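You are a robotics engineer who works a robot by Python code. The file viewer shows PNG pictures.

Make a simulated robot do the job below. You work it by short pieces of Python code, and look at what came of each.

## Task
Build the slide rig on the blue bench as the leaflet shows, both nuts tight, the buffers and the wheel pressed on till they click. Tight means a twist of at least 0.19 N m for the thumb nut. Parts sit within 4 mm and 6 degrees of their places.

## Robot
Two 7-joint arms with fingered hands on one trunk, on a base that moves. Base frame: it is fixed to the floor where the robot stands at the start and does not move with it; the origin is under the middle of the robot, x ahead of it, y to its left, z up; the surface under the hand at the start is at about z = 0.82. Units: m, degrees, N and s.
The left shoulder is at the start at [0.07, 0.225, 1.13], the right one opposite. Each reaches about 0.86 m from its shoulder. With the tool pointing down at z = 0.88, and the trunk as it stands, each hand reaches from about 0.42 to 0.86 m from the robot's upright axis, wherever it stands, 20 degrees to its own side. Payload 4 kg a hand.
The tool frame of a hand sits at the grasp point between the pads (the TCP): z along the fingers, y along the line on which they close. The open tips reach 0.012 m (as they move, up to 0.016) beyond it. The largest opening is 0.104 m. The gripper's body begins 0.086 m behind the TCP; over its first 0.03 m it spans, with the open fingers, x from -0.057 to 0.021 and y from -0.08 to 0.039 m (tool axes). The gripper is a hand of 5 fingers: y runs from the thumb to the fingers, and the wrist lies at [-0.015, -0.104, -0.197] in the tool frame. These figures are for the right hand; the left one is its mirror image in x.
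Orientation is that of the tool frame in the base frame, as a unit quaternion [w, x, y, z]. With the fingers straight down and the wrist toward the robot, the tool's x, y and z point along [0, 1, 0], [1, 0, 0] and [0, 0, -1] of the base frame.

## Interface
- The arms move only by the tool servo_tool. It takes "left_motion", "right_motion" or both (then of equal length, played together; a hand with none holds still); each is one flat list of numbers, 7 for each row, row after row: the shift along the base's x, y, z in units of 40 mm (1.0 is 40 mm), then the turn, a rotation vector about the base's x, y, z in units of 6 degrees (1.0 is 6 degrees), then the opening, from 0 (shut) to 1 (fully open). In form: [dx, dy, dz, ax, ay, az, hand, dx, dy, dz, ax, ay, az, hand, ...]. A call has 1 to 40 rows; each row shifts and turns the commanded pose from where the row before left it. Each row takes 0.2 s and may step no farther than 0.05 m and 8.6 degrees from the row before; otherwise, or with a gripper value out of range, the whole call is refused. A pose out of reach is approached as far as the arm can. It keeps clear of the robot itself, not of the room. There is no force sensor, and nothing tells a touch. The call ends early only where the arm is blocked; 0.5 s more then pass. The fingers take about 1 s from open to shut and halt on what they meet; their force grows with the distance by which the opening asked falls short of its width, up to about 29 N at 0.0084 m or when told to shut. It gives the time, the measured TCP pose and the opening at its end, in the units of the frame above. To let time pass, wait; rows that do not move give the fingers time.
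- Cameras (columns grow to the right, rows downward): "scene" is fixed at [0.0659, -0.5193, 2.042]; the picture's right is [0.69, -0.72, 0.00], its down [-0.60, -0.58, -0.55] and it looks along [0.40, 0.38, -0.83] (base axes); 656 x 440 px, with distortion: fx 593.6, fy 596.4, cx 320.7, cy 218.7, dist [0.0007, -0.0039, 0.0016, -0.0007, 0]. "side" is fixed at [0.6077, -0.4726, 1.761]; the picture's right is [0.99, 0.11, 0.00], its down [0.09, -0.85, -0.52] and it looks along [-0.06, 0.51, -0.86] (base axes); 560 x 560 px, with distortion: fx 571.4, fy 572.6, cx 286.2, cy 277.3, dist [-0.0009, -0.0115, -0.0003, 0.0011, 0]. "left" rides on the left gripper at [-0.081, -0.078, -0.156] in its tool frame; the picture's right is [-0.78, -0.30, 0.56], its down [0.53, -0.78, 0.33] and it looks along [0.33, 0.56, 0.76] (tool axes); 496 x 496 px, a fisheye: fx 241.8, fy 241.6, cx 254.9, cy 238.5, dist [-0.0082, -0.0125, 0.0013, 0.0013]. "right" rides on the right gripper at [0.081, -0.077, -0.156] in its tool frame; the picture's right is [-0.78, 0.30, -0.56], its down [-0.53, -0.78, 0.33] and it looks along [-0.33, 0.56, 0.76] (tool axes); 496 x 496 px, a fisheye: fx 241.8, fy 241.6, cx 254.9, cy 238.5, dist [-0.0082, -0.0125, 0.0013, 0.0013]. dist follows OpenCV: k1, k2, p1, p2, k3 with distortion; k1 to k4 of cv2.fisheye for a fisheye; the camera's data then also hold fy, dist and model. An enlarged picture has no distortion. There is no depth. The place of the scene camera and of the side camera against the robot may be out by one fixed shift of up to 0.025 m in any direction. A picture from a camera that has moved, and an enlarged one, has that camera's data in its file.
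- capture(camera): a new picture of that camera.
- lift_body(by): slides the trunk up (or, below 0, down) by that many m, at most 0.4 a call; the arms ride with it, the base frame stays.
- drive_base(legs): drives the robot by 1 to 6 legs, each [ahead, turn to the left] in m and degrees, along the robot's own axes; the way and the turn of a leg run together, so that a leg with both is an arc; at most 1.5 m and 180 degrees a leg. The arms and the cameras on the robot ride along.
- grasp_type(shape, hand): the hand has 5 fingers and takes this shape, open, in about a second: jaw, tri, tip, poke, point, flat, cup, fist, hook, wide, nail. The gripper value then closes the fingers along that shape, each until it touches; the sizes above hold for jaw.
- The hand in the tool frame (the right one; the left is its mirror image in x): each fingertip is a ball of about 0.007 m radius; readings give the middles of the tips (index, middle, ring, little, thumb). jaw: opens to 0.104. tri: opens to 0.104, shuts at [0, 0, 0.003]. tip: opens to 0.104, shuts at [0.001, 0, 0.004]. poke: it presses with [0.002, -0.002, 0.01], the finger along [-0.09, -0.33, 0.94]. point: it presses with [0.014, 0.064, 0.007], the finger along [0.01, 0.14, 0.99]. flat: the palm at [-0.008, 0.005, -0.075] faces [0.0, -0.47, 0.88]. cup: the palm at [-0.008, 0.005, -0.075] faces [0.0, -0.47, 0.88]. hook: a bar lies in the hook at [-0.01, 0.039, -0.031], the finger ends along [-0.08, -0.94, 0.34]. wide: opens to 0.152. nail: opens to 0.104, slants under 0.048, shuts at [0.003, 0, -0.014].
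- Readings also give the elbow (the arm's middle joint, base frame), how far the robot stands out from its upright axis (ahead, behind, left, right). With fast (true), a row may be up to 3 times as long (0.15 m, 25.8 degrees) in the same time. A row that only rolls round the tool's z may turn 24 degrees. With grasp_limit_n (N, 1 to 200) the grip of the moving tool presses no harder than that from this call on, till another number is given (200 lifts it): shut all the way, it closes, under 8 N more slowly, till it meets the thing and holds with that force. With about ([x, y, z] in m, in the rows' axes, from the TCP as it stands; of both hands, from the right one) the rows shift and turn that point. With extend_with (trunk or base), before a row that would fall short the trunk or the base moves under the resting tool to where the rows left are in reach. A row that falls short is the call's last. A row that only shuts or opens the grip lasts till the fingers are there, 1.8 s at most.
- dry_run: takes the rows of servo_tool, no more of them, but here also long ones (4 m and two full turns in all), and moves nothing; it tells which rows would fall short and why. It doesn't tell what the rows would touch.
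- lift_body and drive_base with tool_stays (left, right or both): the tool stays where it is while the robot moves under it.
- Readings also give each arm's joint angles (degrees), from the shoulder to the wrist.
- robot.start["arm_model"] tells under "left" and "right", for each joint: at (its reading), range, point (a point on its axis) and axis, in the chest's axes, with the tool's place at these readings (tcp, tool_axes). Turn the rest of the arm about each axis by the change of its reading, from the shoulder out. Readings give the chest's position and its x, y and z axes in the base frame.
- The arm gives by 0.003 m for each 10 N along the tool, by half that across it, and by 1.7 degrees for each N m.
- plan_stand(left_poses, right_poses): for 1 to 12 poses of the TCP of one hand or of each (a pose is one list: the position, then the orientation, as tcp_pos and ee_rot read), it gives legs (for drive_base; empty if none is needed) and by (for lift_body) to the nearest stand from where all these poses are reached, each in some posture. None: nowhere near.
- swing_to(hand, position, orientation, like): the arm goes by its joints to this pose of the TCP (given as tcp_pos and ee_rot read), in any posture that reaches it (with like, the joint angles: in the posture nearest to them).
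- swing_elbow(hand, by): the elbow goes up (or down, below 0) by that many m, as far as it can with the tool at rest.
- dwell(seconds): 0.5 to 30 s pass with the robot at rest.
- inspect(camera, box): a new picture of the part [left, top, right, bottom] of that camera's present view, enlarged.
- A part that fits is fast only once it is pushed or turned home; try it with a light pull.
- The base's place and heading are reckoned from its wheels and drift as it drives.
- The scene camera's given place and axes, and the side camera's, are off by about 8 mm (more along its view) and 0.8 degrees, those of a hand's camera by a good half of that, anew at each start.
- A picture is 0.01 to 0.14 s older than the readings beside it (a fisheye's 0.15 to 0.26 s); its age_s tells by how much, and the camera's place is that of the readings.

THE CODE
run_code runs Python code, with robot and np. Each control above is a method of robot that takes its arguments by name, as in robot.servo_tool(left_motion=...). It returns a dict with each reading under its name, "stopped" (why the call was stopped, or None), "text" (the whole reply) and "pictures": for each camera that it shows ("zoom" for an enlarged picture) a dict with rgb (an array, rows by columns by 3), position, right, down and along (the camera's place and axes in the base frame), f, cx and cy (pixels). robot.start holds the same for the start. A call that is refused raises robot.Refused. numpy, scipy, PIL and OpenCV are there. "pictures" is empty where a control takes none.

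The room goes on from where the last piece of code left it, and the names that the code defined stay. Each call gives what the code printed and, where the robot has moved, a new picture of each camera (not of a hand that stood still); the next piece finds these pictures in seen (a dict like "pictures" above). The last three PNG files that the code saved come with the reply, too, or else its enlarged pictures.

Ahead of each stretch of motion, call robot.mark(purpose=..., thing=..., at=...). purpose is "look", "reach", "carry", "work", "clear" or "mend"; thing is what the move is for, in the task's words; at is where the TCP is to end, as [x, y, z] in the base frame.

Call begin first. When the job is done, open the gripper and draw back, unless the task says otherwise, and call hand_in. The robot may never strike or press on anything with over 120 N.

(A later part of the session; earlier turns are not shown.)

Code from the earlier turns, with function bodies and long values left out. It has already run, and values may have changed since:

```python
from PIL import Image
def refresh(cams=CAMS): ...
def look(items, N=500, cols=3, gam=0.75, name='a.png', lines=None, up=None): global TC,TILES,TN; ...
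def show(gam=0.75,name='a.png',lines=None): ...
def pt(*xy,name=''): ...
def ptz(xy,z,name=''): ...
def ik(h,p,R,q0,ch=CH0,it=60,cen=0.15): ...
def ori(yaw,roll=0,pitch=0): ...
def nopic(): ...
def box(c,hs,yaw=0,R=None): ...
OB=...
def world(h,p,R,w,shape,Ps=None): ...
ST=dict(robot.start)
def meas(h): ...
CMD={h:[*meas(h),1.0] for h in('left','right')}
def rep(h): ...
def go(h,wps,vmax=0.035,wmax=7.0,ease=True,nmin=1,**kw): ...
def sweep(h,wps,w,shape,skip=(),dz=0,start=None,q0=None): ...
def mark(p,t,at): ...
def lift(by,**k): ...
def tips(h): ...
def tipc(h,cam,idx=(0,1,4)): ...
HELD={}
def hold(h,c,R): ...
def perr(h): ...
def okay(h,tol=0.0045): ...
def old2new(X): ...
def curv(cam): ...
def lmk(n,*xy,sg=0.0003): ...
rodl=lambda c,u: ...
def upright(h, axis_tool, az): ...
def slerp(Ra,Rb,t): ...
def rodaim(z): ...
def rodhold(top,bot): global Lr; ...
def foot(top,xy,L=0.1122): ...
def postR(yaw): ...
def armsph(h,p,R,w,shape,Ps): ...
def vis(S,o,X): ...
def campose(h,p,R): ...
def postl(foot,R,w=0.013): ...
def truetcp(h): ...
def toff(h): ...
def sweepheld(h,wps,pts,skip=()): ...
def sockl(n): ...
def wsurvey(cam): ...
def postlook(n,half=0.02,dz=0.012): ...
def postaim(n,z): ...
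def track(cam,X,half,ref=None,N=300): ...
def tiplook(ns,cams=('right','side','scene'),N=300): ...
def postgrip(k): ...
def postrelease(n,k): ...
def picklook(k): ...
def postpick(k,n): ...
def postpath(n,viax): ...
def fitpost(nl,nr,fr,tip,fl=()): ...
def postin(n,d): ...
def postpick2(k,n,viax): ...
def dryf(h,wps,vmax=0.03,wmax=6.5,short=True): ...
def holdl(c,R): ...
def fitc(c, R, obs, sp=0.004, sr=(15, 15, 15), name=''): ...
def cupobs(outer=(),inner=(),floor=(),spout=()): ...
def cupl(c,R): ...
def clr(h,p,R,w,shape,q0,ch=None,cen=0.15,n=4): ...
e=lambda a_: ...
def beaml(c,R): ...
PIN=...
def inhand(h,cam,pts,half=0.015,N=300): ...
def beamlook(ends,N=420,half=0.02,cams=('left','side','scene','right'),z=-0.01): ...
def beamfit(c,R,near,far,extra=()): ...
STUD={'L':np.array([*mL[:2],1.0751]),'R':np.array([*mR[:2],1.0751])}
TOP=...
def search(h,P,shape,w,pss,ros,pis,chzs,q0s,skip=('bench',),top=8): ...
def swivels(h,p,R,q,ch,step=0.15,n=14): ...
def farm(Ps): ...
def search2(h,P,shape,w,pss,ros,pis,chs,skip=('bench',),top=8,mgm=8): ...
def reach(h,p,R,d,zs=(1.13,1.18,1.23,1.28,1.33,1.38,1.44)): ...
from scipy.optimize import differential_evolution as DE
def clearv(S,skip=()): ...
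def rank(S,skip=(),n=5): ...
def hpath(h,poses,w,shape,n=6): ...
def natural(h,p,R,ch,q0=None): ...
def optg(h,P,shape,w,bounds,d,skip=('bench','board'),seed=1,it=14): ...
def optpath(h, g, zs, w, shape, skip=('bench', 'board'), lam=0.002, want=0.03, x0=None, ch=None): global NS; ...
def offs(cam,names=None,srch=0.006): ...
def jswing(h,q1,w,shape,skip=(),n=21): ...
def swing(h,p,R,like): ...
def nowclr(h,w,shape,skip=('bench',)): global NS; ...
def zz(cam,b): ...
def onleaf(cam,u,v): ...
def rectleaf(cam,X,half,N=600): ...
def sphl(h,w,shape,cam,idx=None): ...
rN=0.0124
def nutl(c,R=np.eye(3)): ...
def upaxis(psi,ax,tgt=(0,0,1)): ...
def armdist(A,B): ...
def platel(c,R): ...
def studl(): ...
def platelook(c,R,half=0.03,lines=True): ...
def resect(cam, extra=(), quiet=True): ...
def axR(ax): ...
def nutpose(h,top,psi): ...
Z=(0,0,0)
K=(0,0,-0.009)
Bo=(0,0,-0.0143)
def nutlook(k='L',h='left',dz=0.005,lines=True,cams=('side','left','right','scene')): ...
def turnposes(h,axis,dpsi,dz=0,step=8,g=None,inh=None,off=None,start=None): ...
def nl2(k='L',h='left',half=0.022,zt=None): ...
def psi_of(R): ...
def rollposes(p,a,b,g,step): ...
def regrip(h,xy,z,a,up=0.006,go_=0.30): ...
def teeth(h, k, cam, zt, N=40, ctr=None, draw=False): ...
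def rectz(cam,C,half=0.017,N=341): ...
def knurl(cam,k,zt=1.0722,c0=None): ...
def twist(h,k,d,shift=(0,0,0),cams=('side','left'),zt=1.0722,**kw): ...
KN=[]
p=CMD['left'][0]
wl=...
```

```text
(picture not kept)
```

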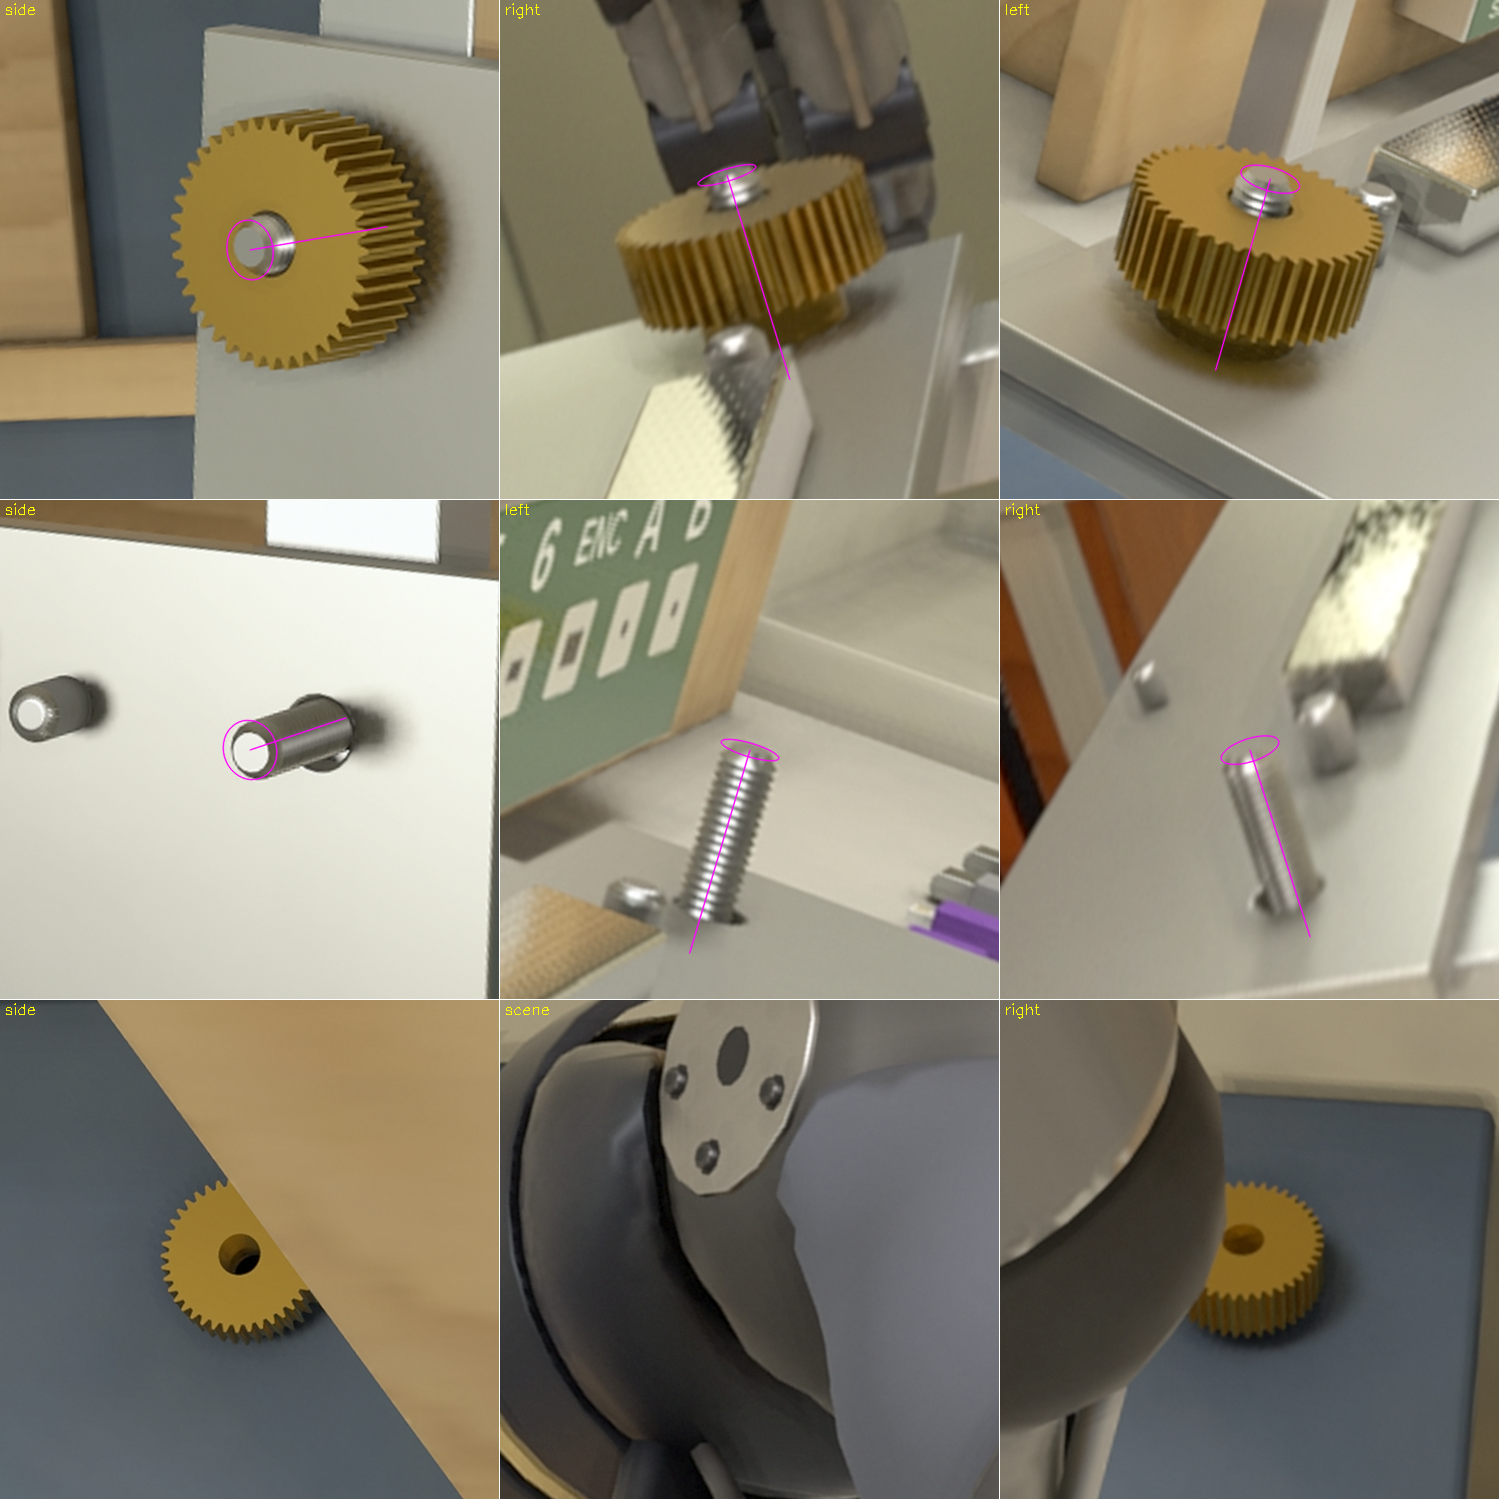

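```python
nB=pt((239,1254),(1243,1238));nB=ptz((239,1254),0.8351)
OB['plrest']=box([0.665,-0.265,0.827],[0.1,0.04,0.007],-6.7)
PB=nB-[0,0,0.0048]
for ps,ro,pi in[(0,0,0),(-15,0,0),(-30,0,0),(-15,0,-4),(-30,0,-4),(10,0,-4),(-45,0,0)]:
    R=ori(ps,ro,pi);p=PB-R@[0,0.001,0.0035];o=[]
    for z in(1.2,1.25,1.3):
        q,err,mg,Ps=ik('right',p,R,ST['right_joint angles'],np.array([0.1107,0,z]));o.append((z,round(err,3),round(mg),round(q[3]),rank(farm(Ps),n=1)[0][:2]))
    print((ps,ro,pi),rank(world('right',p,R,0.036,'tri'),('bench',),3),o)
```

```text
[ 0.8451 -0.2932  0.8347] err [0. 0.]
 [ 0.845  -0.2932  0.8351]
(0, 0, 0) [(-2, 'wall', 7), (21, 'stand', 28), (46, 'plrest', 13)] [(1.2, np.float64(0.0), 51, 53, (23, 'stand')), (1.25, np.float64(0.0), 43, 45, (23, 'stand')), (1.3, np.float64(0.0), 30, 32, (23, 'stand'))]
(-15, 0, 0) [(-3, 'wall', 3), (37, 'stand', 25), (46, 'plrest', 13)] [(1.2, np.float64(0.0), 53, 55, (48, 'stand')), (1.25, np.float64(0.0), 45, 47, (50, 'stand')), (1.3, np.float64(0.0), 33, 35, (50, 'stand'))]
(-30, 0, 0) [(-2, 'wall', 3), (46, 'stand', 25), (48, 'plrest', 13)] [(1.2, np.float64(0.0), 50, 53, (70, 'stand')), (1.25, np.float64(0.0), 43, 45, (72, 'stand')), (1.3, np.float64(0.0), 29, 31, (75, 'stand'))]
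(-15, 0, -4) [(1, 'wall', 2), (36, 'stand', 25), (44, 'plrest', 13)] [(1.2, np.float64(0.0), 56, 59, (56, 'stand')), (1.25, np.float64(0.0), 50, 52, (56, 'stand')), (1.3, np.float64(0.0), 39, 41, (56, 'stand'))]
(-30, 0, -4) [(2, 'wall', 2), (46, 'plrest', 13), (47, 'stand', 24)] [(1.2, np.float64(0.0), 51, 57, (79, 'stand')), (1.25, np.float64(0.0), 47, 49, (81, 'stand')), (1.3, np.float64(0.0), 35, 37, (84, 'stand'))]
(10, 0, -4) [(1, 'wall', 6), (4, 'stand', 28), (45, 'plrest', 13)] [(1.2, np.float64(0.0), 53, 55, (6, 'stand')), (1.25, np.float64(0.0), 45, 47, (6, 'stand')), (1.3, np.float64(0.0), 32, 34, (6, 'stand'))]
(-45, 0, 0) [(2, 'wall', 3), (50, 'stand', 24), (52, 'plrest', 13)] [(1.2, np.float64(0.0), 44, 47, (88, 'stand')), (1.25, np.float64(0.0), 35, 37, (90, 'beamR')), (1.3, np.float64(0.0), 15, 17, (71, 'beamR'))]
at 511 s; pictures: none, as the robot has not moved
```

```python
def optg2(h,P,shape,w,bounds,skip=('bench',),seed=1,it=14,q0=None,pen=(0.0003,0.0006)):
    d=ST['chest position'][0]
    def f(x):
        R=ori(*x[:3]);p=P-R@[0,0,0.0035];c=clearv(world(h,p,R,w,shape),skip)[1].min()
        if c<0.004: return 0.1-c
        q,err,mg,Ps=natural(h,p,R,np.array([d,0,x[3]]),q0)
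        if err>1e-3: return 0.1+err
        return -min(c,clearv(farm(Ps),skip)[1].min(),mg*0.0015,0.03)+pen[0]*abs(x[1])+pen[1]*abs(x[2])-0.01*(x[3]-1.2)
    r=DE(f,bounds,seed=seed,maxiter=it,popsize=10,polish=False);x=r.x;R=ori(*x[:3]);p=P-R@[0,0,0.0035];q,err,mg,Ps=natural(h,p,R,np.array([d,0,x[3]]),q0)
    print(h,x.round(2),q.round(0),round(mg),Ps[3].round(2),rank(world(h,p,R,w,shape),('bench',),4),rank(farm(Ps),n=2));return x
optg2('right',PB,'tri',0.034,[(-80,0),(-15,15),(-6,6),(1.15,1.32)]);optg2('right',PB,'tri',0.034,[(0,70),(-15,15),(-6,6),(1.15,1.32)])
for ps,ro,pi in[(-60,10,0),(-60,8,-3),(-65,12,0),(-55,6,-3),(-70,14,0)]:
    R=ori(ps,ro,pi);p=PB-R@[0,0.001,0.0035];o=[]
    for z in(1.2,1.25,1.3):
        q,err,mg,Ps=ik('right',p,R,ST['right_joint angles'],np.array([0.1107,0,z]));o.append((z,round(float(err),3),round(mg),round(q[3]),rank(farm(Ps),n=1)[0][:2]))
    print((ps,ro,pi),rank(world('right',p,R,0.034,'tri'),('bench',),3),o)
look([('right',[0.895,-0.3,0.821],0.06),('side',[0.895,-0.2,0.821],0.06)],N=600,lines=[[[0.898,-0.6,0.821],[0.898,0,0.821]]])
```

```text
right [-67.5   14.51  -0.68   1.32] [ 55.   8. -50.  22.   4. -55. 103.] 20 [ 0.46 -0.25  1.14] [(20, 'wall', 1), (27, 'stand', 23), (36, 'plrest', 11), (92, 'shelf', 29)] [(62, 'beamR', 5), (65, 'psFR', 5)]
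right [ 15.98 -12.85  -5.92   1.32] [ 50.  22. -55.  38.  43. -28.  -3.] 36 [ 0.43 -0.34  1.13] [(4, 'wall', 6), (32, 'stand', 27), (45, 'plrest', 14), (100, 'shelf', 29)] [(36, 'stand', 0), (131, 'wall', 0)]
(-60, 10, 0) [(15, 'wall', 2), (33, 'stand', 23), (43, 'plrest', 11)] [(1.2, 0.0, 40, 51, (94, 'stand')), (1.25, 0.0, 39, 42, (86, 'beamR')), (1.3, 0.0, 25, 27, (71, 'beamR'))]
(-60, 8, -3) [(15, 'wall', 2), (36, 'stand', 23), (44, 'plrest', 11)] [(1.2, 0.0, 38, 50, (85, 'beamR')), (1.25, 0.0, 37, 40, (74, 'beamR')), (1.3, 0.0, 21, 23, (57, 'beamR'))]
(-65, 12, 0) [(17, 'wall', 29), (30, 'stand', 23), (39, 'plrest', 11)] [(1.2, 0.0, 38, 51, (90, 'beamR')), (1.25, 0.0, 37, 42, (79, 'beamR')), (1.3, 0.0, 24, 26, (64, 'beamR'))]
(-55, 6, -3) [(12, 'wall', 2), (39, 'stand', 23), (49, 'plrest', 11)] [(1.2, 0.0, 40, 50, (90, 'beamR')), (1.25, 0.0, 38, 41, (80, 'beamR')), (1.3, 0.0, 23, 25, (64, 'beamR'))]
(-70, 14, 0) [(15, 'wall', 29), (29, 'stand', 23), (35, 'plrest', 11)] [(1.2, 0.0, 36, 50, (82, 'beamR')), (1.25, 0.0, 35, 41, (71, 'beamR')), (1.3, 0.0, 23, 25, (56, 'beamR'))]
at 511 s; pictures: a.png
```

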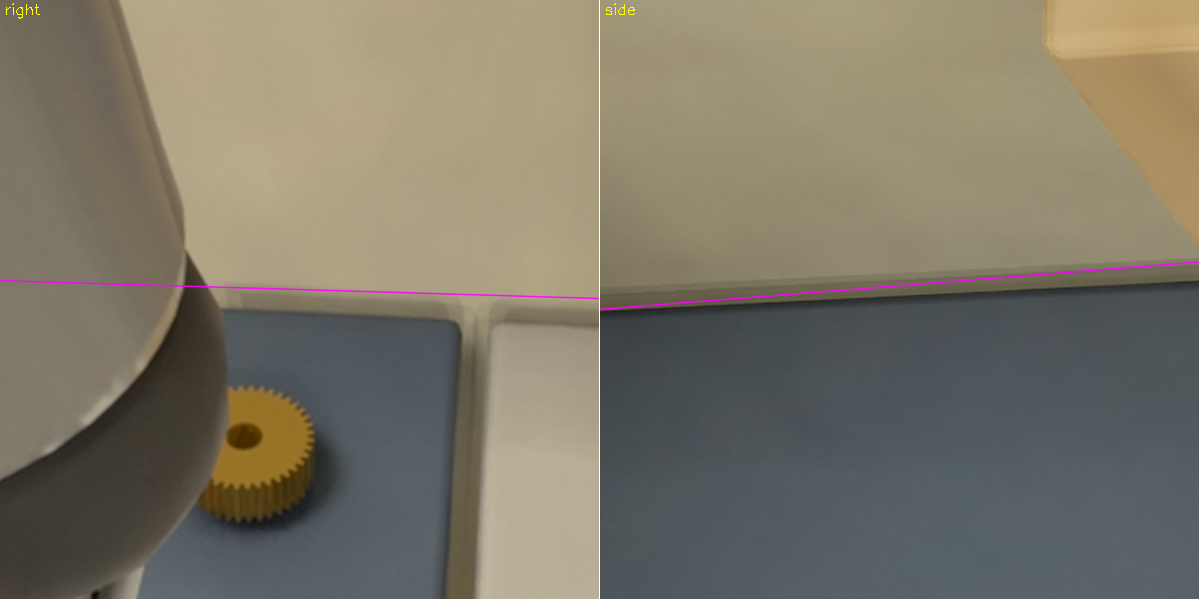

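```python
RB_=ori(-58,8,-1.5);pB=PB-RB_@[0,0.001,0.0035]
mark('reach','thumb nut',pB)
wr=[(np.array([0.70,-0.255,1.05]),ori(15,2,-5),0.38),(np.array([0.79,-0.275,1.06]),RB_,0.36)]
q=sweep('right',wr,0.04,'tri');ok=dryf('right',wr)
sweep('right',[(pB+[-0.004,0,0.022],RB_,0.36),(pB,RB_,0.36)],0.037,'tri',skip=('bench',),dz=-0.165,start=[wr[-1][0]-[0,0,0.165],RB_,0.36],q0=q)
if ok:
    go('right',wr,vmax=0.03,wmax=8);nowclr('right',0.037,'tri')
```

```text
sweep right clear (0.0342, 'stand', 23, 12) margin 30 err 0.0 q [ 50.  25. -51.  70.  11. -85.  93.]
22 every row is in reach
sweep right clear (0.013, 'wall', 2, 2) margin 35 err 0.0 q [ 56.  14. -52.  37.   9. -65.  89.]
t=515.4 right tcp [ 0.7912 -0.2757  1.0611] err mm [ 1.2 -0.7  1.1] rot [0.  0.4 0. ] w 0.0377 q [ 56  29 -63  70  20 -84  99] chest z 1.4391
hand [(34, 'stand', 23), (66, 'wall', 2), (66, 'leaf', 29), (178, 'shelf', 12)] forearm [(128, 'stand', 2), (136, 'leaf', 0)] elbow [0.4345, -0.3668, 1.2774]
at 515 s; pictures: scene, right, side
```

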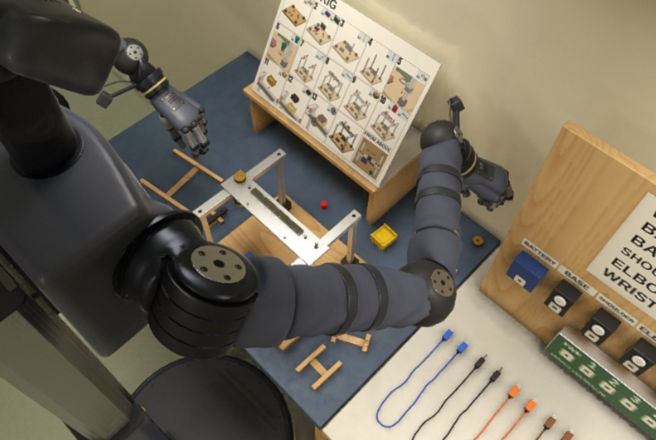

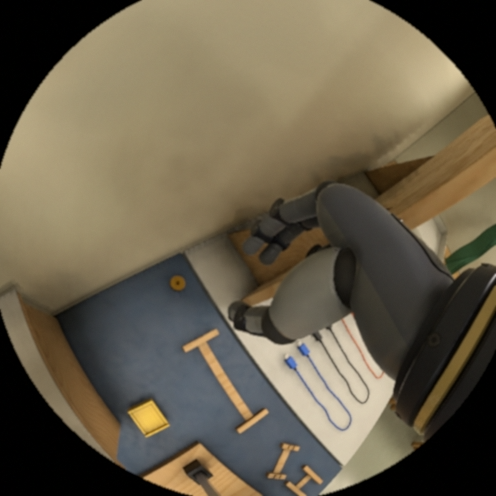

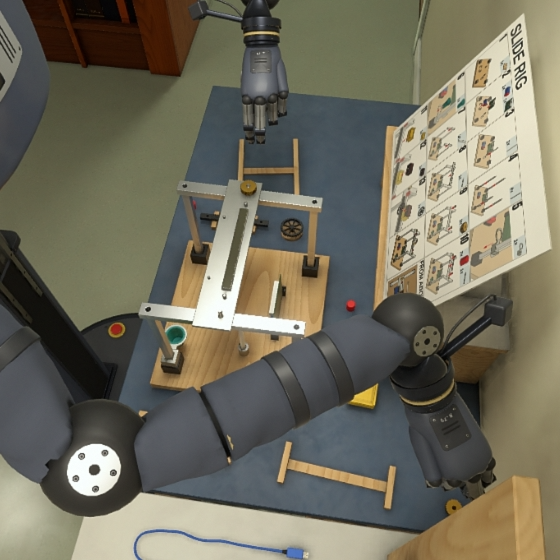

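```python
lift(-0.16,tool_stays='left');rep('left')
wr=[(pB+[-0.01,0.003,0.035],RB_,0.36),(pB+[0,0,0.016],RB_,0.35)]
sweep('right',wr,0.037,'tri',skip=('bench',))
if dryf('right',wr): go('right',wr,vmax=0.02)
nowclr('right',0.037,'tri');refresh();nopic();nopic();print(tips('right')[[0,1,4]])
look([('right',nB,0.04),('side',nB+[0.02,0,0.05],0.09),('scene',nB+[0.02,0,0.05],0.09)],N=600,lines=nutl(nB)+tipc('right','right'))
```

```text
chest 1.4391 -> 1.2796
t=518.4 left tcp [0.4705 0.2606 1.041 ] err mm [0.5 0.6 1. ] rot [-0. -0.  0.] w 0.033 q [ 100   89 -111  124  123  -53  -63] chest z 1.2796
sweep right clear (0.013, 'wall', 2, 2) margin 37 err 0.0 q [ 59.  16. -62.  39.  18. -65.  93.]
5 every row is in reach
t=520.0 right tcp [ 0.8425 -0.2938  0.8501] err mm [-1.6 -1.2  0.4] rot [0.1 0.5 0.1] w 0.0369 q [ 59  17 -64  40  20 -66  93] chest z 1.2796
hand [(14, 'wall', 2), (34, 'stand', 23), (57, 'plrest', 11), (84, 'shelf', 29)] forearm [(87, 'beamR', 4), (91, 'psFR', 4)] elbow [0.4619, -0.3017, 1.1212]
[[ 0.8643 -0.31    0.8475]
 [ 0.8496 -0.3205  0.8452]
 [ 0.829  -0.2716  0.847 ]]
at 520 s; pictures: scene, right, side, n.png, a.png
```

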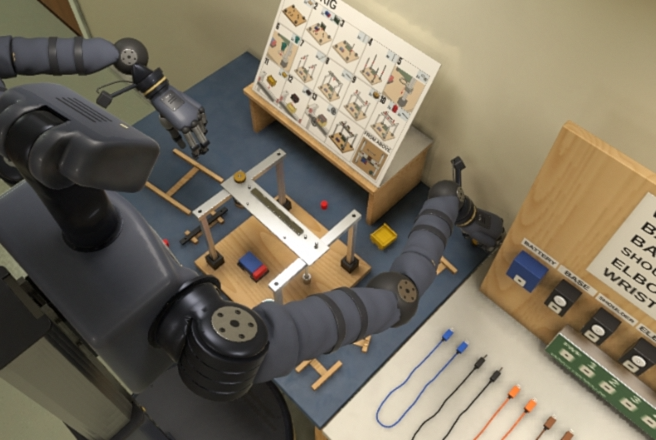

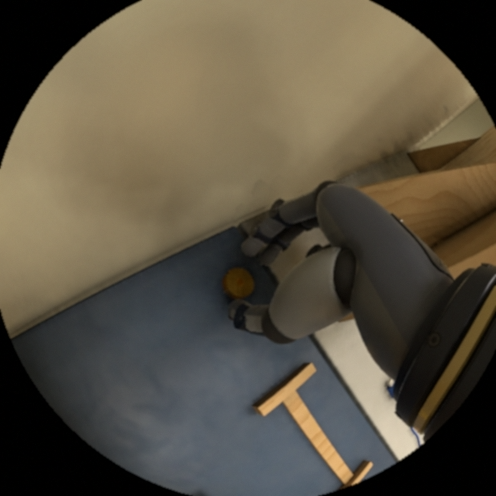

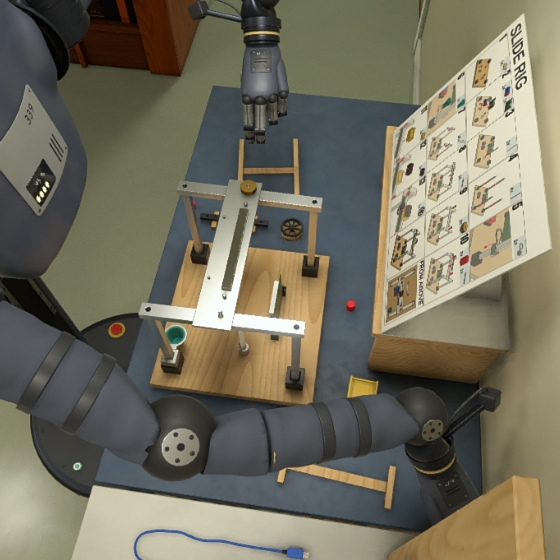

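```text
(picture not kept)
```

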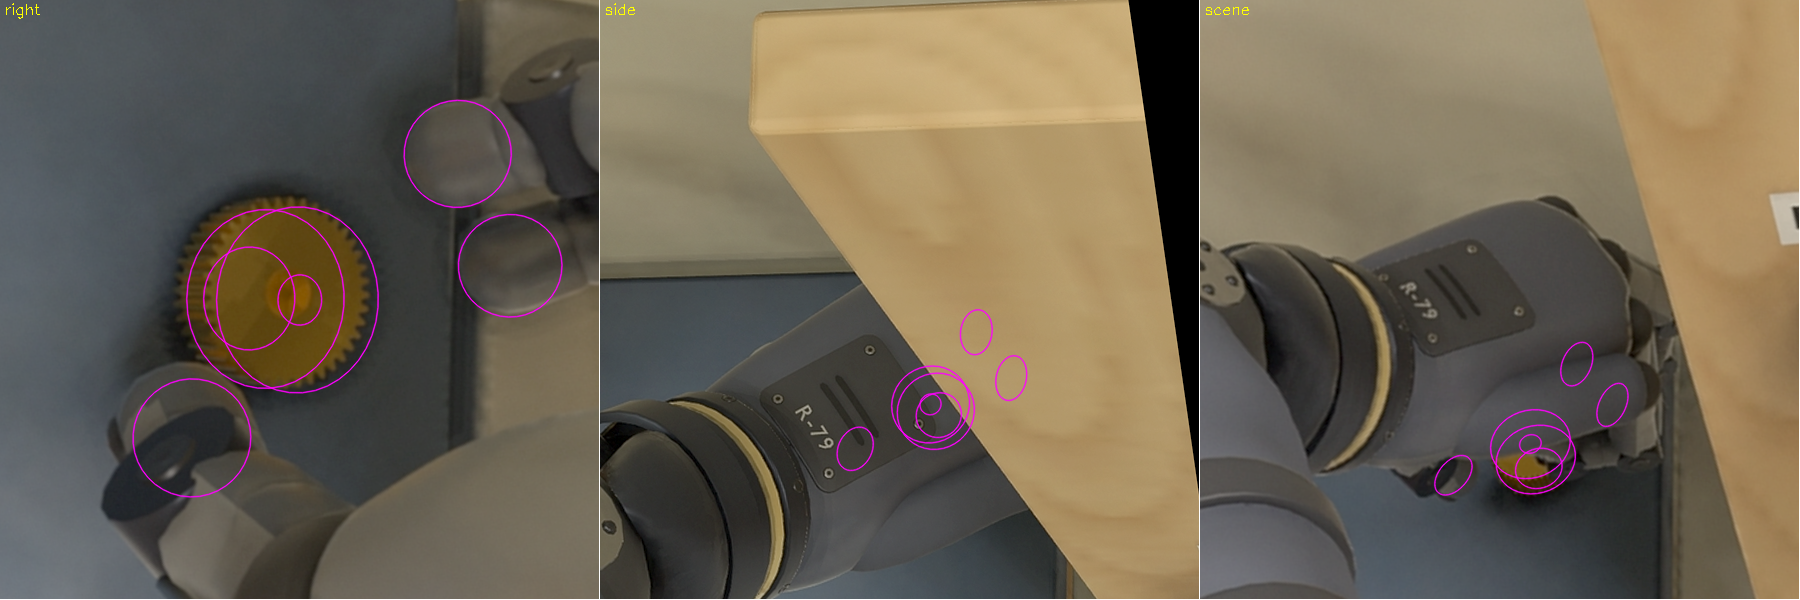

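```python
nB2=ptz((289,293),nB[2]);pg=nB2-[0,0,0.0052]-RB_@[0,0.001,0.0035]-perr('right')*[0.6,0.6,0]
go('right',[(pg,RB_,0.33)],vmax=0.007);okay('right');print(tips('right')[[0,1,4]])
go('right',[(None,None,0.0)],grasp_limit_n=7);print(ST['right_fingertips'])
mark('carry','thumb nut',STUD['R']+[0,0,0.01])
go('right',[(pg+[-0.002,0.001,0.015],None,None),(pg+[-0.03,0.012,0.06],None,None)],vmax=0.014)
refresh();nopic();nopic();p,R=meas('right')
look([(k,p+R@[0,0,0.003],0.028) for k in('right','side','scene')],N=600)
```

```text
[ 0.8459 -0.2916  0.8351]
t=521.1 right tcp [ 0.8446 -0.291   0.8357] err mm [-1.3 -0.8  2.4] rot [0.1 0.5 0.1] w 0.0351 q [ 59  15 -64  34  19 -63  93] chest z 1.2796
[[ 0.864  -0.3068  0.8326]
 [ 0.8512 -0.3176  0.8307]
 [ 0.8311 -0.2688  0.8326]]
t=522.6 right tcp [ 0.8446 -0.291   0.8358] err mm [-1.3 -0.8  2.5] rot [0.1 0.5 0.1] w 0.0171 q [ 59  15 -64  34  19 -63  93] chest z 1.2796
[[0.0092, 0.0132, 0.0038], [-0.008, 0.016, 0.0035], [-0.0252, -0.007, -0.0595], [-0.0359, -0.0082, -0.066], [0.0, -0.0181, 0.0029]]
t=524.5 right tcp [ 0.8154 -0.2799  0.8925] err mm [-0.5 -1.7 -0.8] rot [0.1 0.5 0.1] w 0.0171 q [ 58  25 -64  60  21 -78  96] chest z 1.2792
at 525 s; pictures: scene, right, side, n.png, a.png
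```

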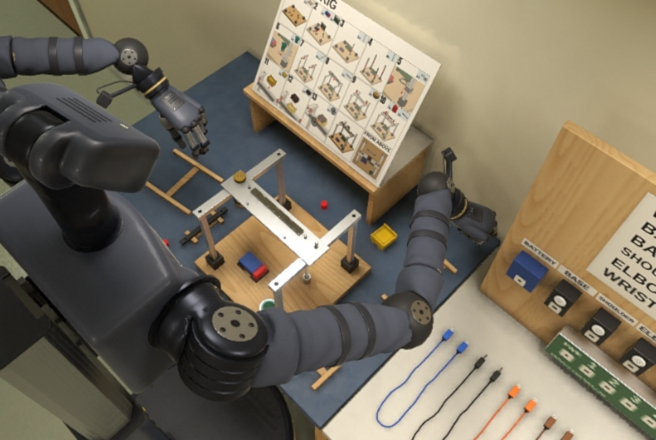

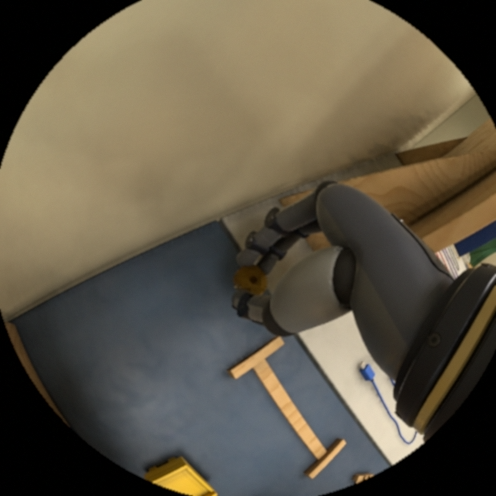

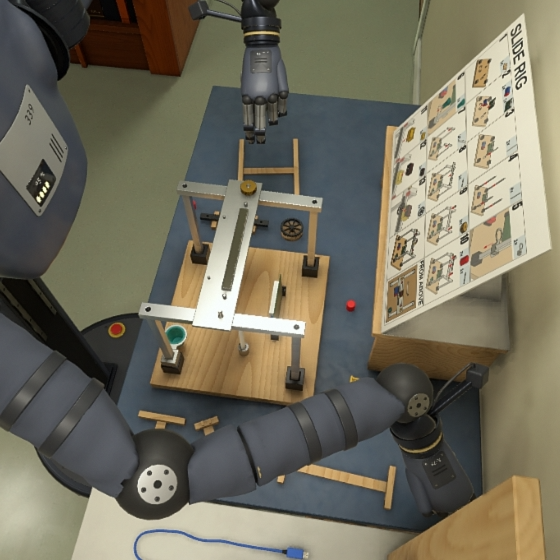

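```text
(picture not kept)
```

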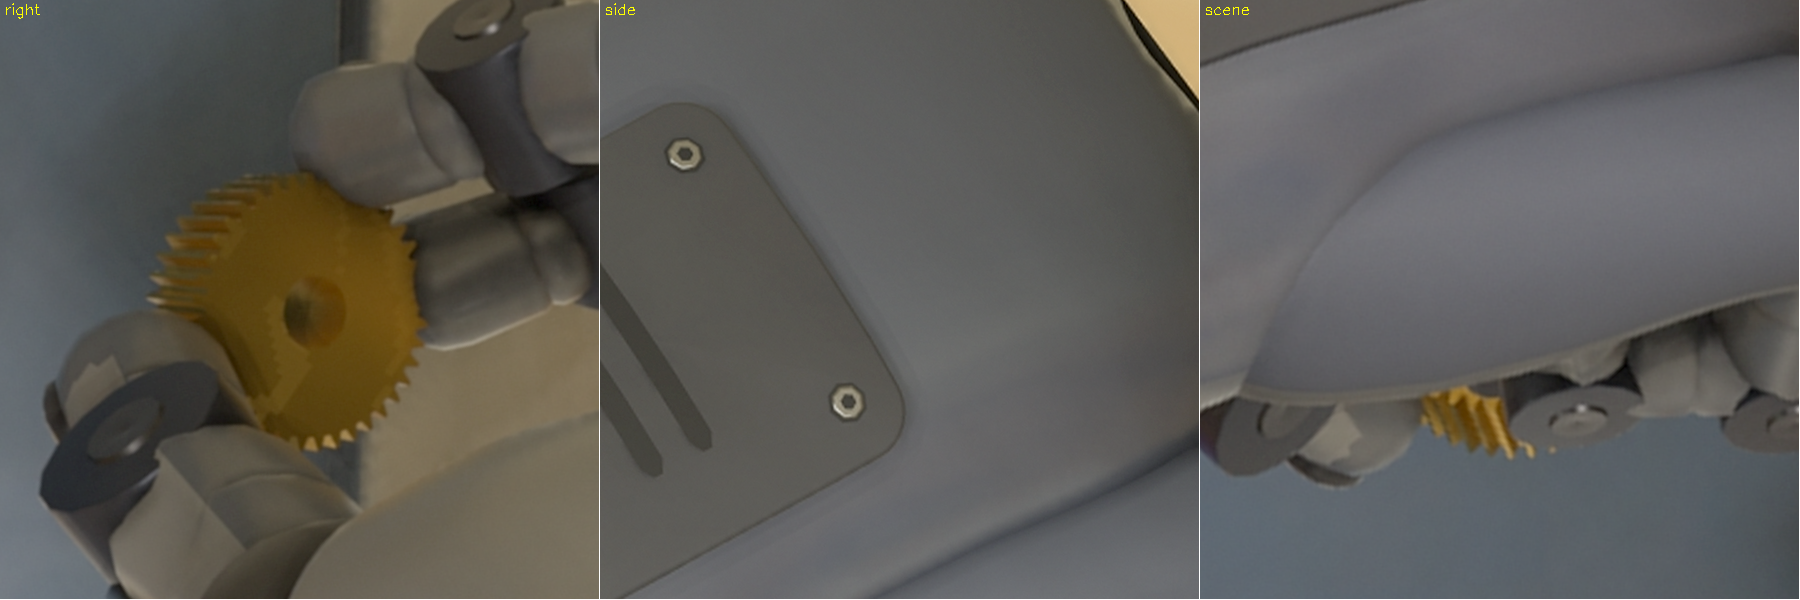

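```python
pt_,Rt_=meas('right');cB,RBn=fitc(pt_+Rt_@[0,0,0.0],Rt_@RB_.T,[((315,312),Z),((427,322),'c',Z,rN),((312,449),'c',Z,rN),((405,388),'c',Z,rN),((213,268),'c',Z,rN),((255,195),'c',Z,rN),((146,300),'c',K,rN),((190,210),'c',K,rN)],sp=0.002,sr=(4,4,4))
HELD['right']=(Rt_.T@(cB-pt_),Rt_.T@RBn);print(HELD['right'][0],HELD['right'][1][:,2])
lift(0.155,tool_stays='left')
p,R=nutpose('right',STUD['R']+[0,0,0.0143+0.007],135)
wr=[(np.array([0.72,-0.25,1.09]),ori(-10,6),None),(np.array([0.60,-0.21,1.115]),ori(55,6),None),(p+[0.02,-0.015,0.018],slerp(ori(55,6),R,0.85),None),(p,R,None)]
sweep('right',wr,0.02,'tri')
if dryf('right',wr): go('right',wr,vmax=0.03,wmax=8)
c,Rn=nutlook('R','right',dz=0.008)
```

```text
fit [ 0.8147 -0.2789  0.894 ] shift [-0.7  1.   1.5] rot [ 2.4 -0.3 -0. ] sd [0.2 0.7 1.2] [1.9 2.7 4. ] res [-0.  -0.2  0.1  0.3  0.1  0.  -0.4  0.2  0.4 -0. ]
[ 0.0001 -0.0012 -0.0015] [ 0.1119  0.0589 -0.992 ]
chest 1.2792 -> 1.4335
sweep right clear (0.0129, 'studR', 12, 19) margin 30 err 0.0 q [ 58.  41. -75. 103. 106. -85. -77.]
32 every row is in reach
t=532.9 right tcp [ 0.4728 -0.1172  1.0937] err mm [-0.1 -1.2 -1.3] rot [-0.2 -0.2 -0.1] w 0.0171 q [ 58  42 -75 103 106 -84 -77] chest z 1.4355
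left resect n 12 d [ 0.43 -0.45 -0.94  0.03  0.08  0.  ] rms 0.04
right resect n 3 d [ 0.14 -0.06 -1.72 -0.08  0.31  0.45] rms 0.04
at 533 s; pictures: scene, right, side, n.png, a.png
```

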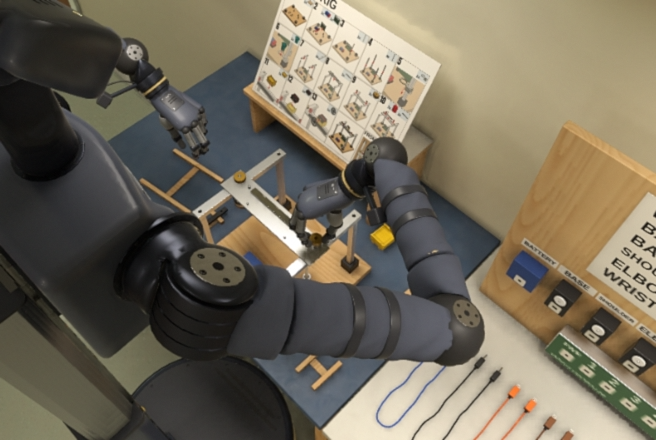

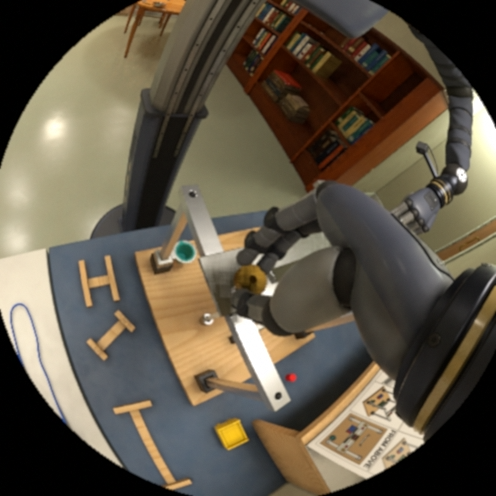

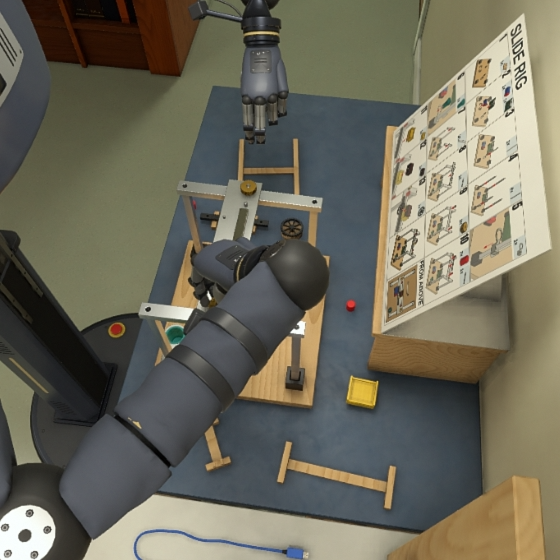

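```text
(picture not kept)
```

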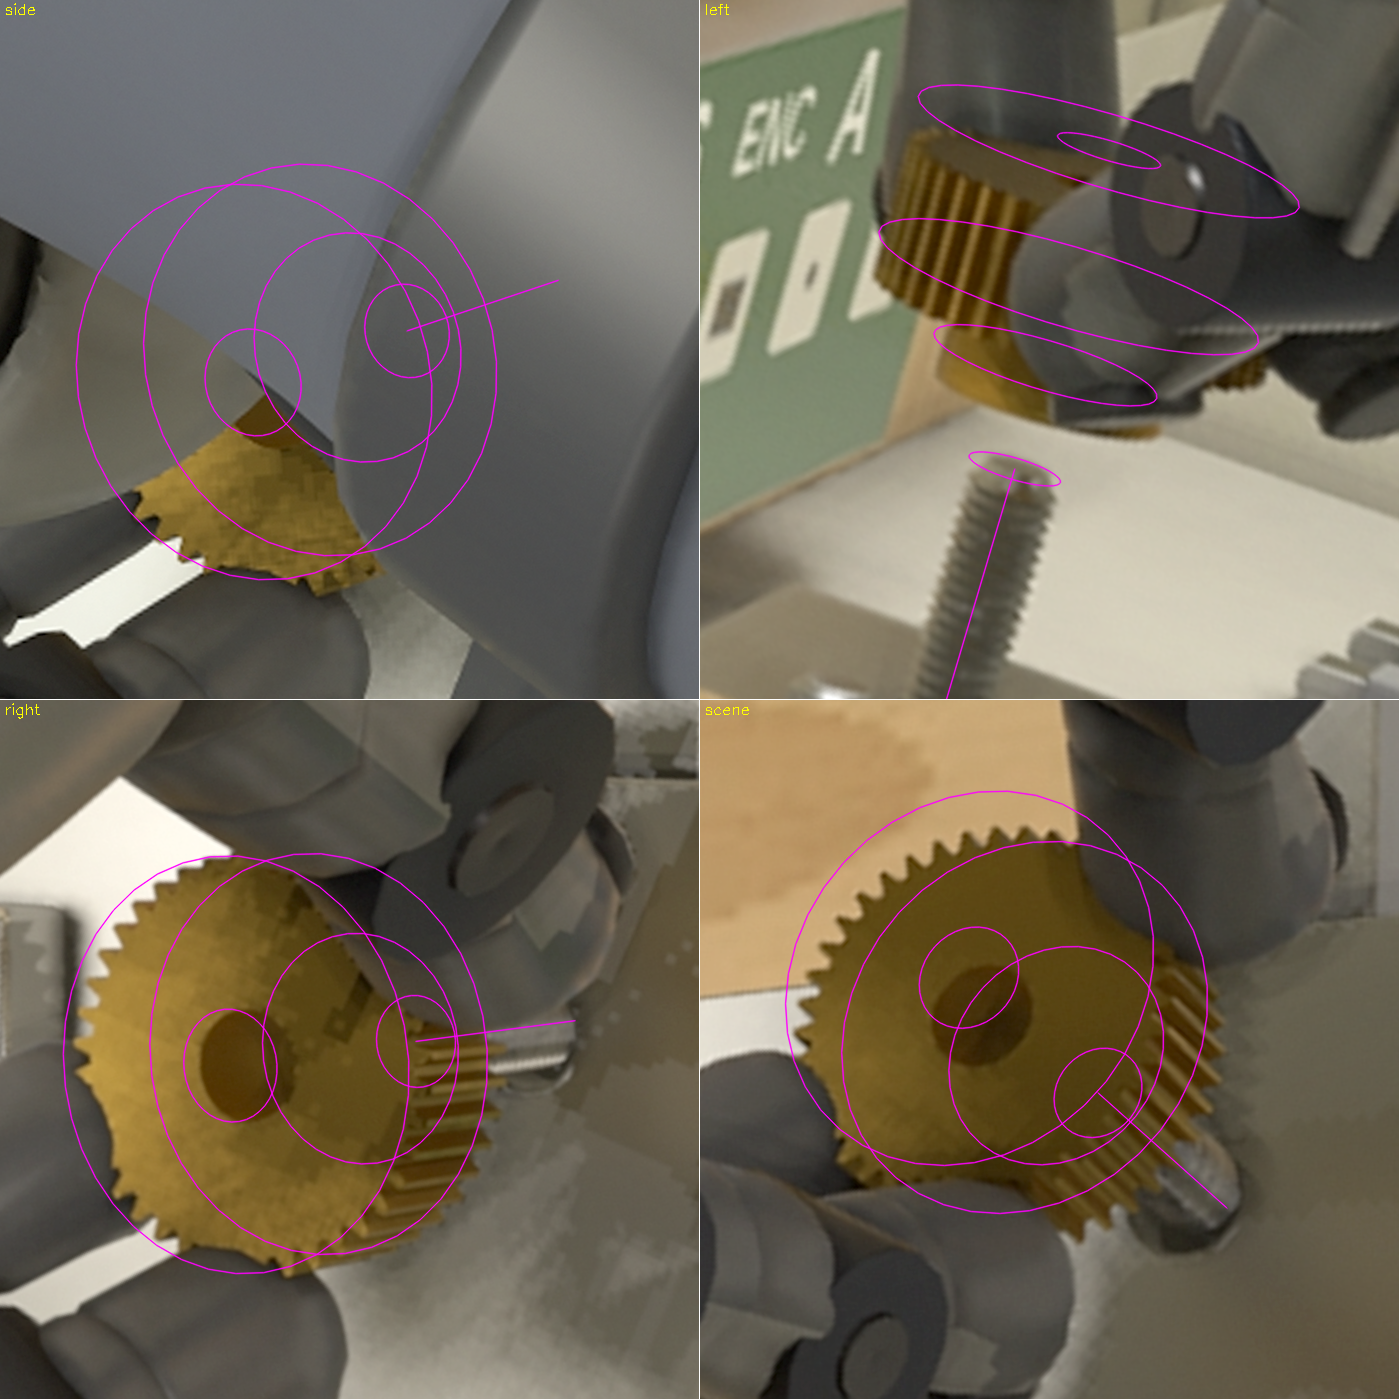

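```python
ob=[((982,1015),Z),((795,1038),'c',Z,rN),((862,895),'c',Z,rN),((1025,826),'c',Z,rN),((912,856),'c',Z,rN),((1224,1052),'c',K,rN),((1078,1243),'c',K,rN),((1211,1114),'c',K,rN),
((910,140),Z,Bo,rN),((873,275),Z,Bo,rN),((937,375),Z,Bo,0.0073),((1160,433),Z,Bo,0.0073),((1268,378),Z,Bo,rN),((950,322),'c',K,rN),((990,187),'c',Z,rN),((1040,421),'c',Bo,0.0073),((1120,441),'c',Bo,0.0073),
((280,449),'c',Z,0.00335),((236,425),'c',Z,0.00335),((137,516),'c',Z,rN),((183,562),'c',Z,rN),((318,597),'c',Z,rN)]
c2,R2=fitc(c,Rn,ob,sp=0.004);show(lines=studl()+nutl(c2,R2));print(R2[:,2],(c2+R2@Bo-STUD['R'])*1000,(c2-STUD['R'])*1000)
```

```text
fit [ 0.4725 -0.117   1.094 ] shift [-1.3 -0.1 -2.4] rot [ 1.4 -0.6  0. ] sd [0.1 0.1 0.2] [ 2.1  1.3 15. ] res [ 0.3 -0.2  0.   0.3 -0.3 -0.2 -0.3  0.2  0.6  0.4  1.   0.7  0.1 -0.2  0.1  0.1  0.3 -0.4 -0.4 -0.  -0.1  0.1  0.2  0.4]
[-0.0108 -0.024   0.9997] [-1.1569  0.2436  4.5583] [-1.3112 -0.1    18.8534]
at 533 s; pictures: a.png
```

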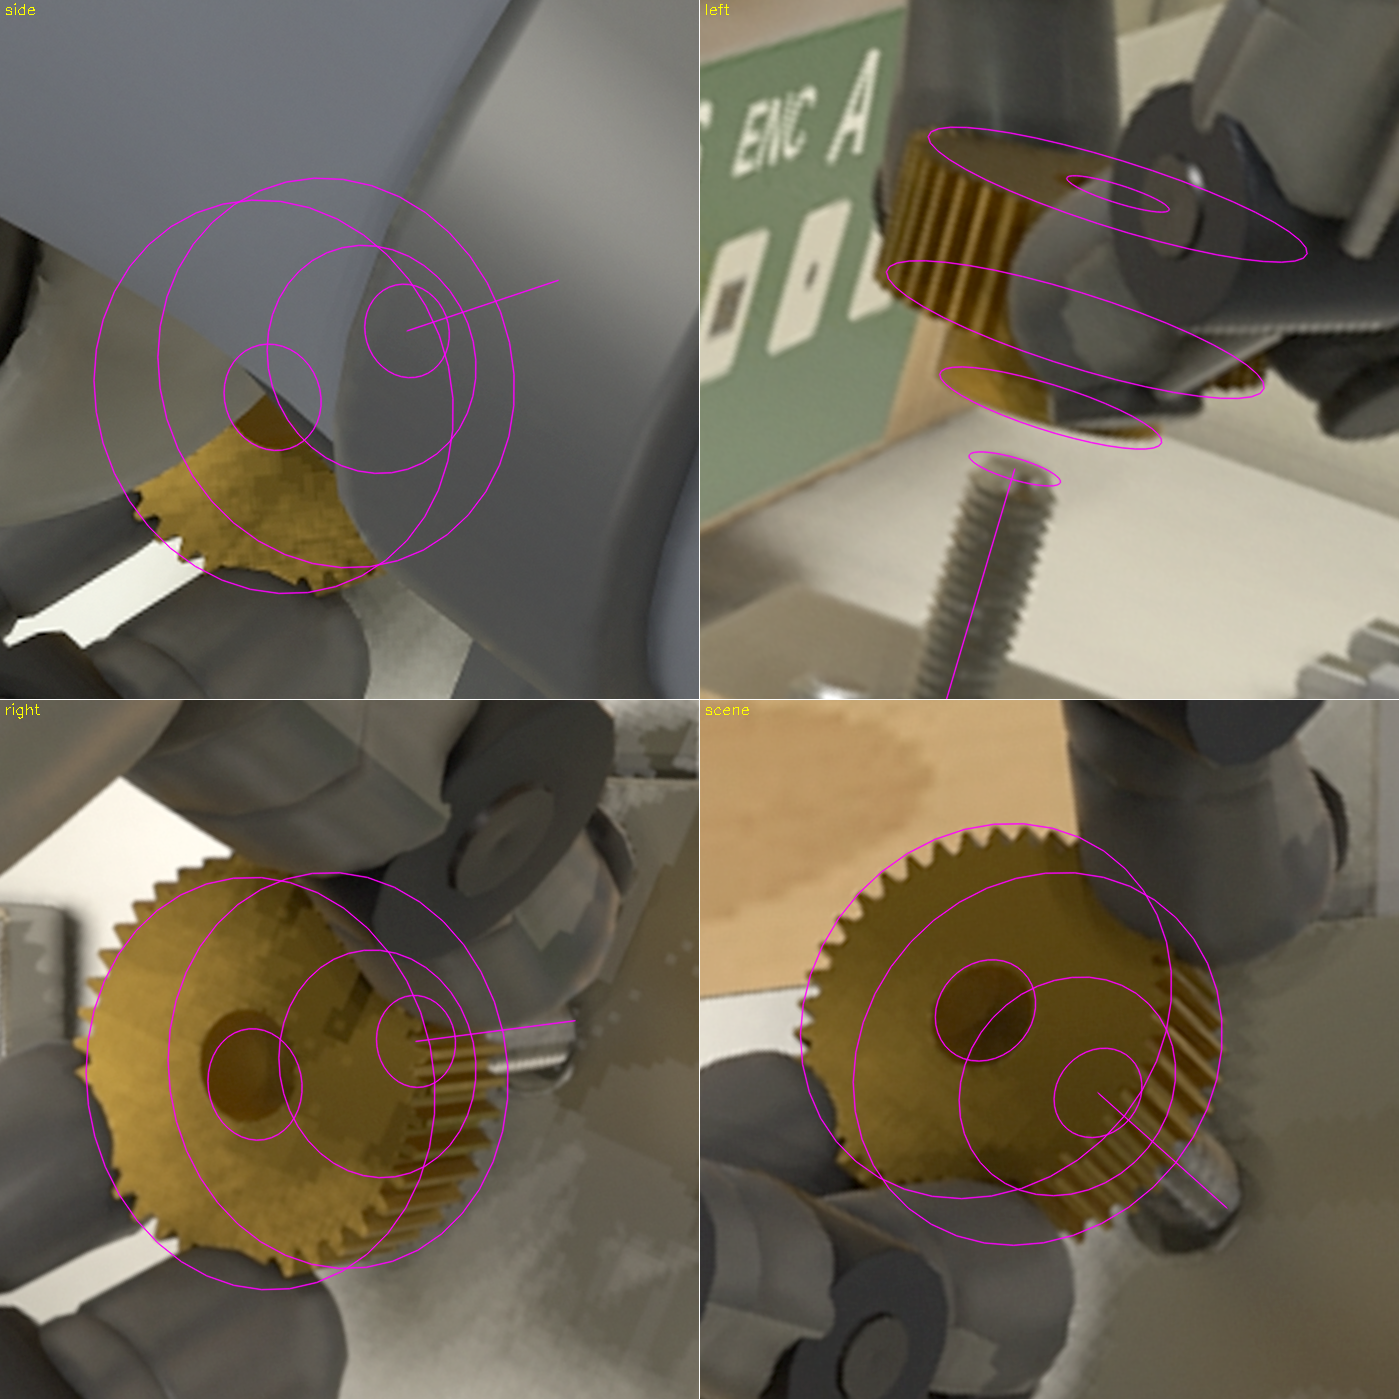

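```python
hold('right',c2,R2)
p,R=CMD['right'][:2]
go('right',[(p+[0.0010,-0.0002,-0.0034],None,None)],vmax=0.0015,nmin=3)
c,Rn=nutlook('R','right',dz=0.005)
```

```text
t=534.2 right tcp [ 0.4734 -0.1183  1.0913] err mm [-0.5 -2.1 -0.3] rot [-0.1 -0.2 -0.2] w 0.0171 q [ 58  41 -75 103 106 -84 -77] chest z 1.4355
left resect n 12 d [ 0.36 -0.45 -0.77  0.04  0.07 -0.  ] rms 0.04
right resect n 3 d [-0.39 -0.49 -0.22  0.04 -0.07  0.03] rms 0.01
at 534 s; pictures: scene, side, n.png, a.png
```

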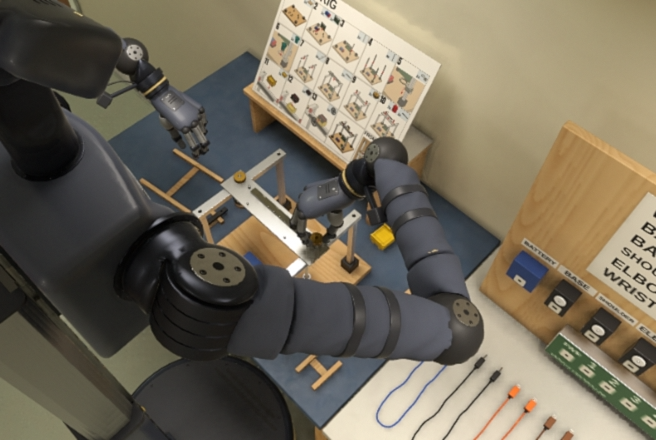

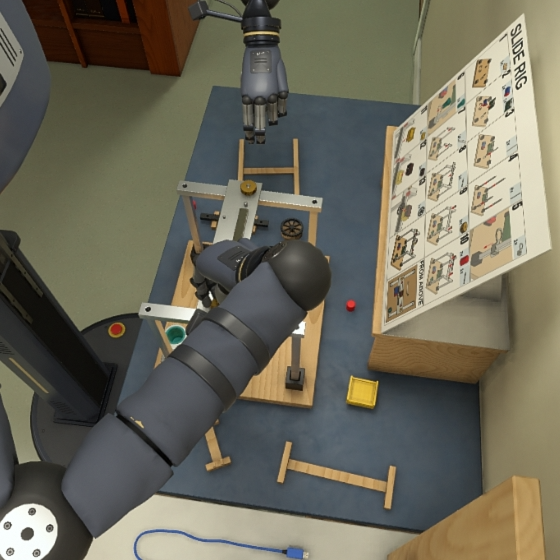

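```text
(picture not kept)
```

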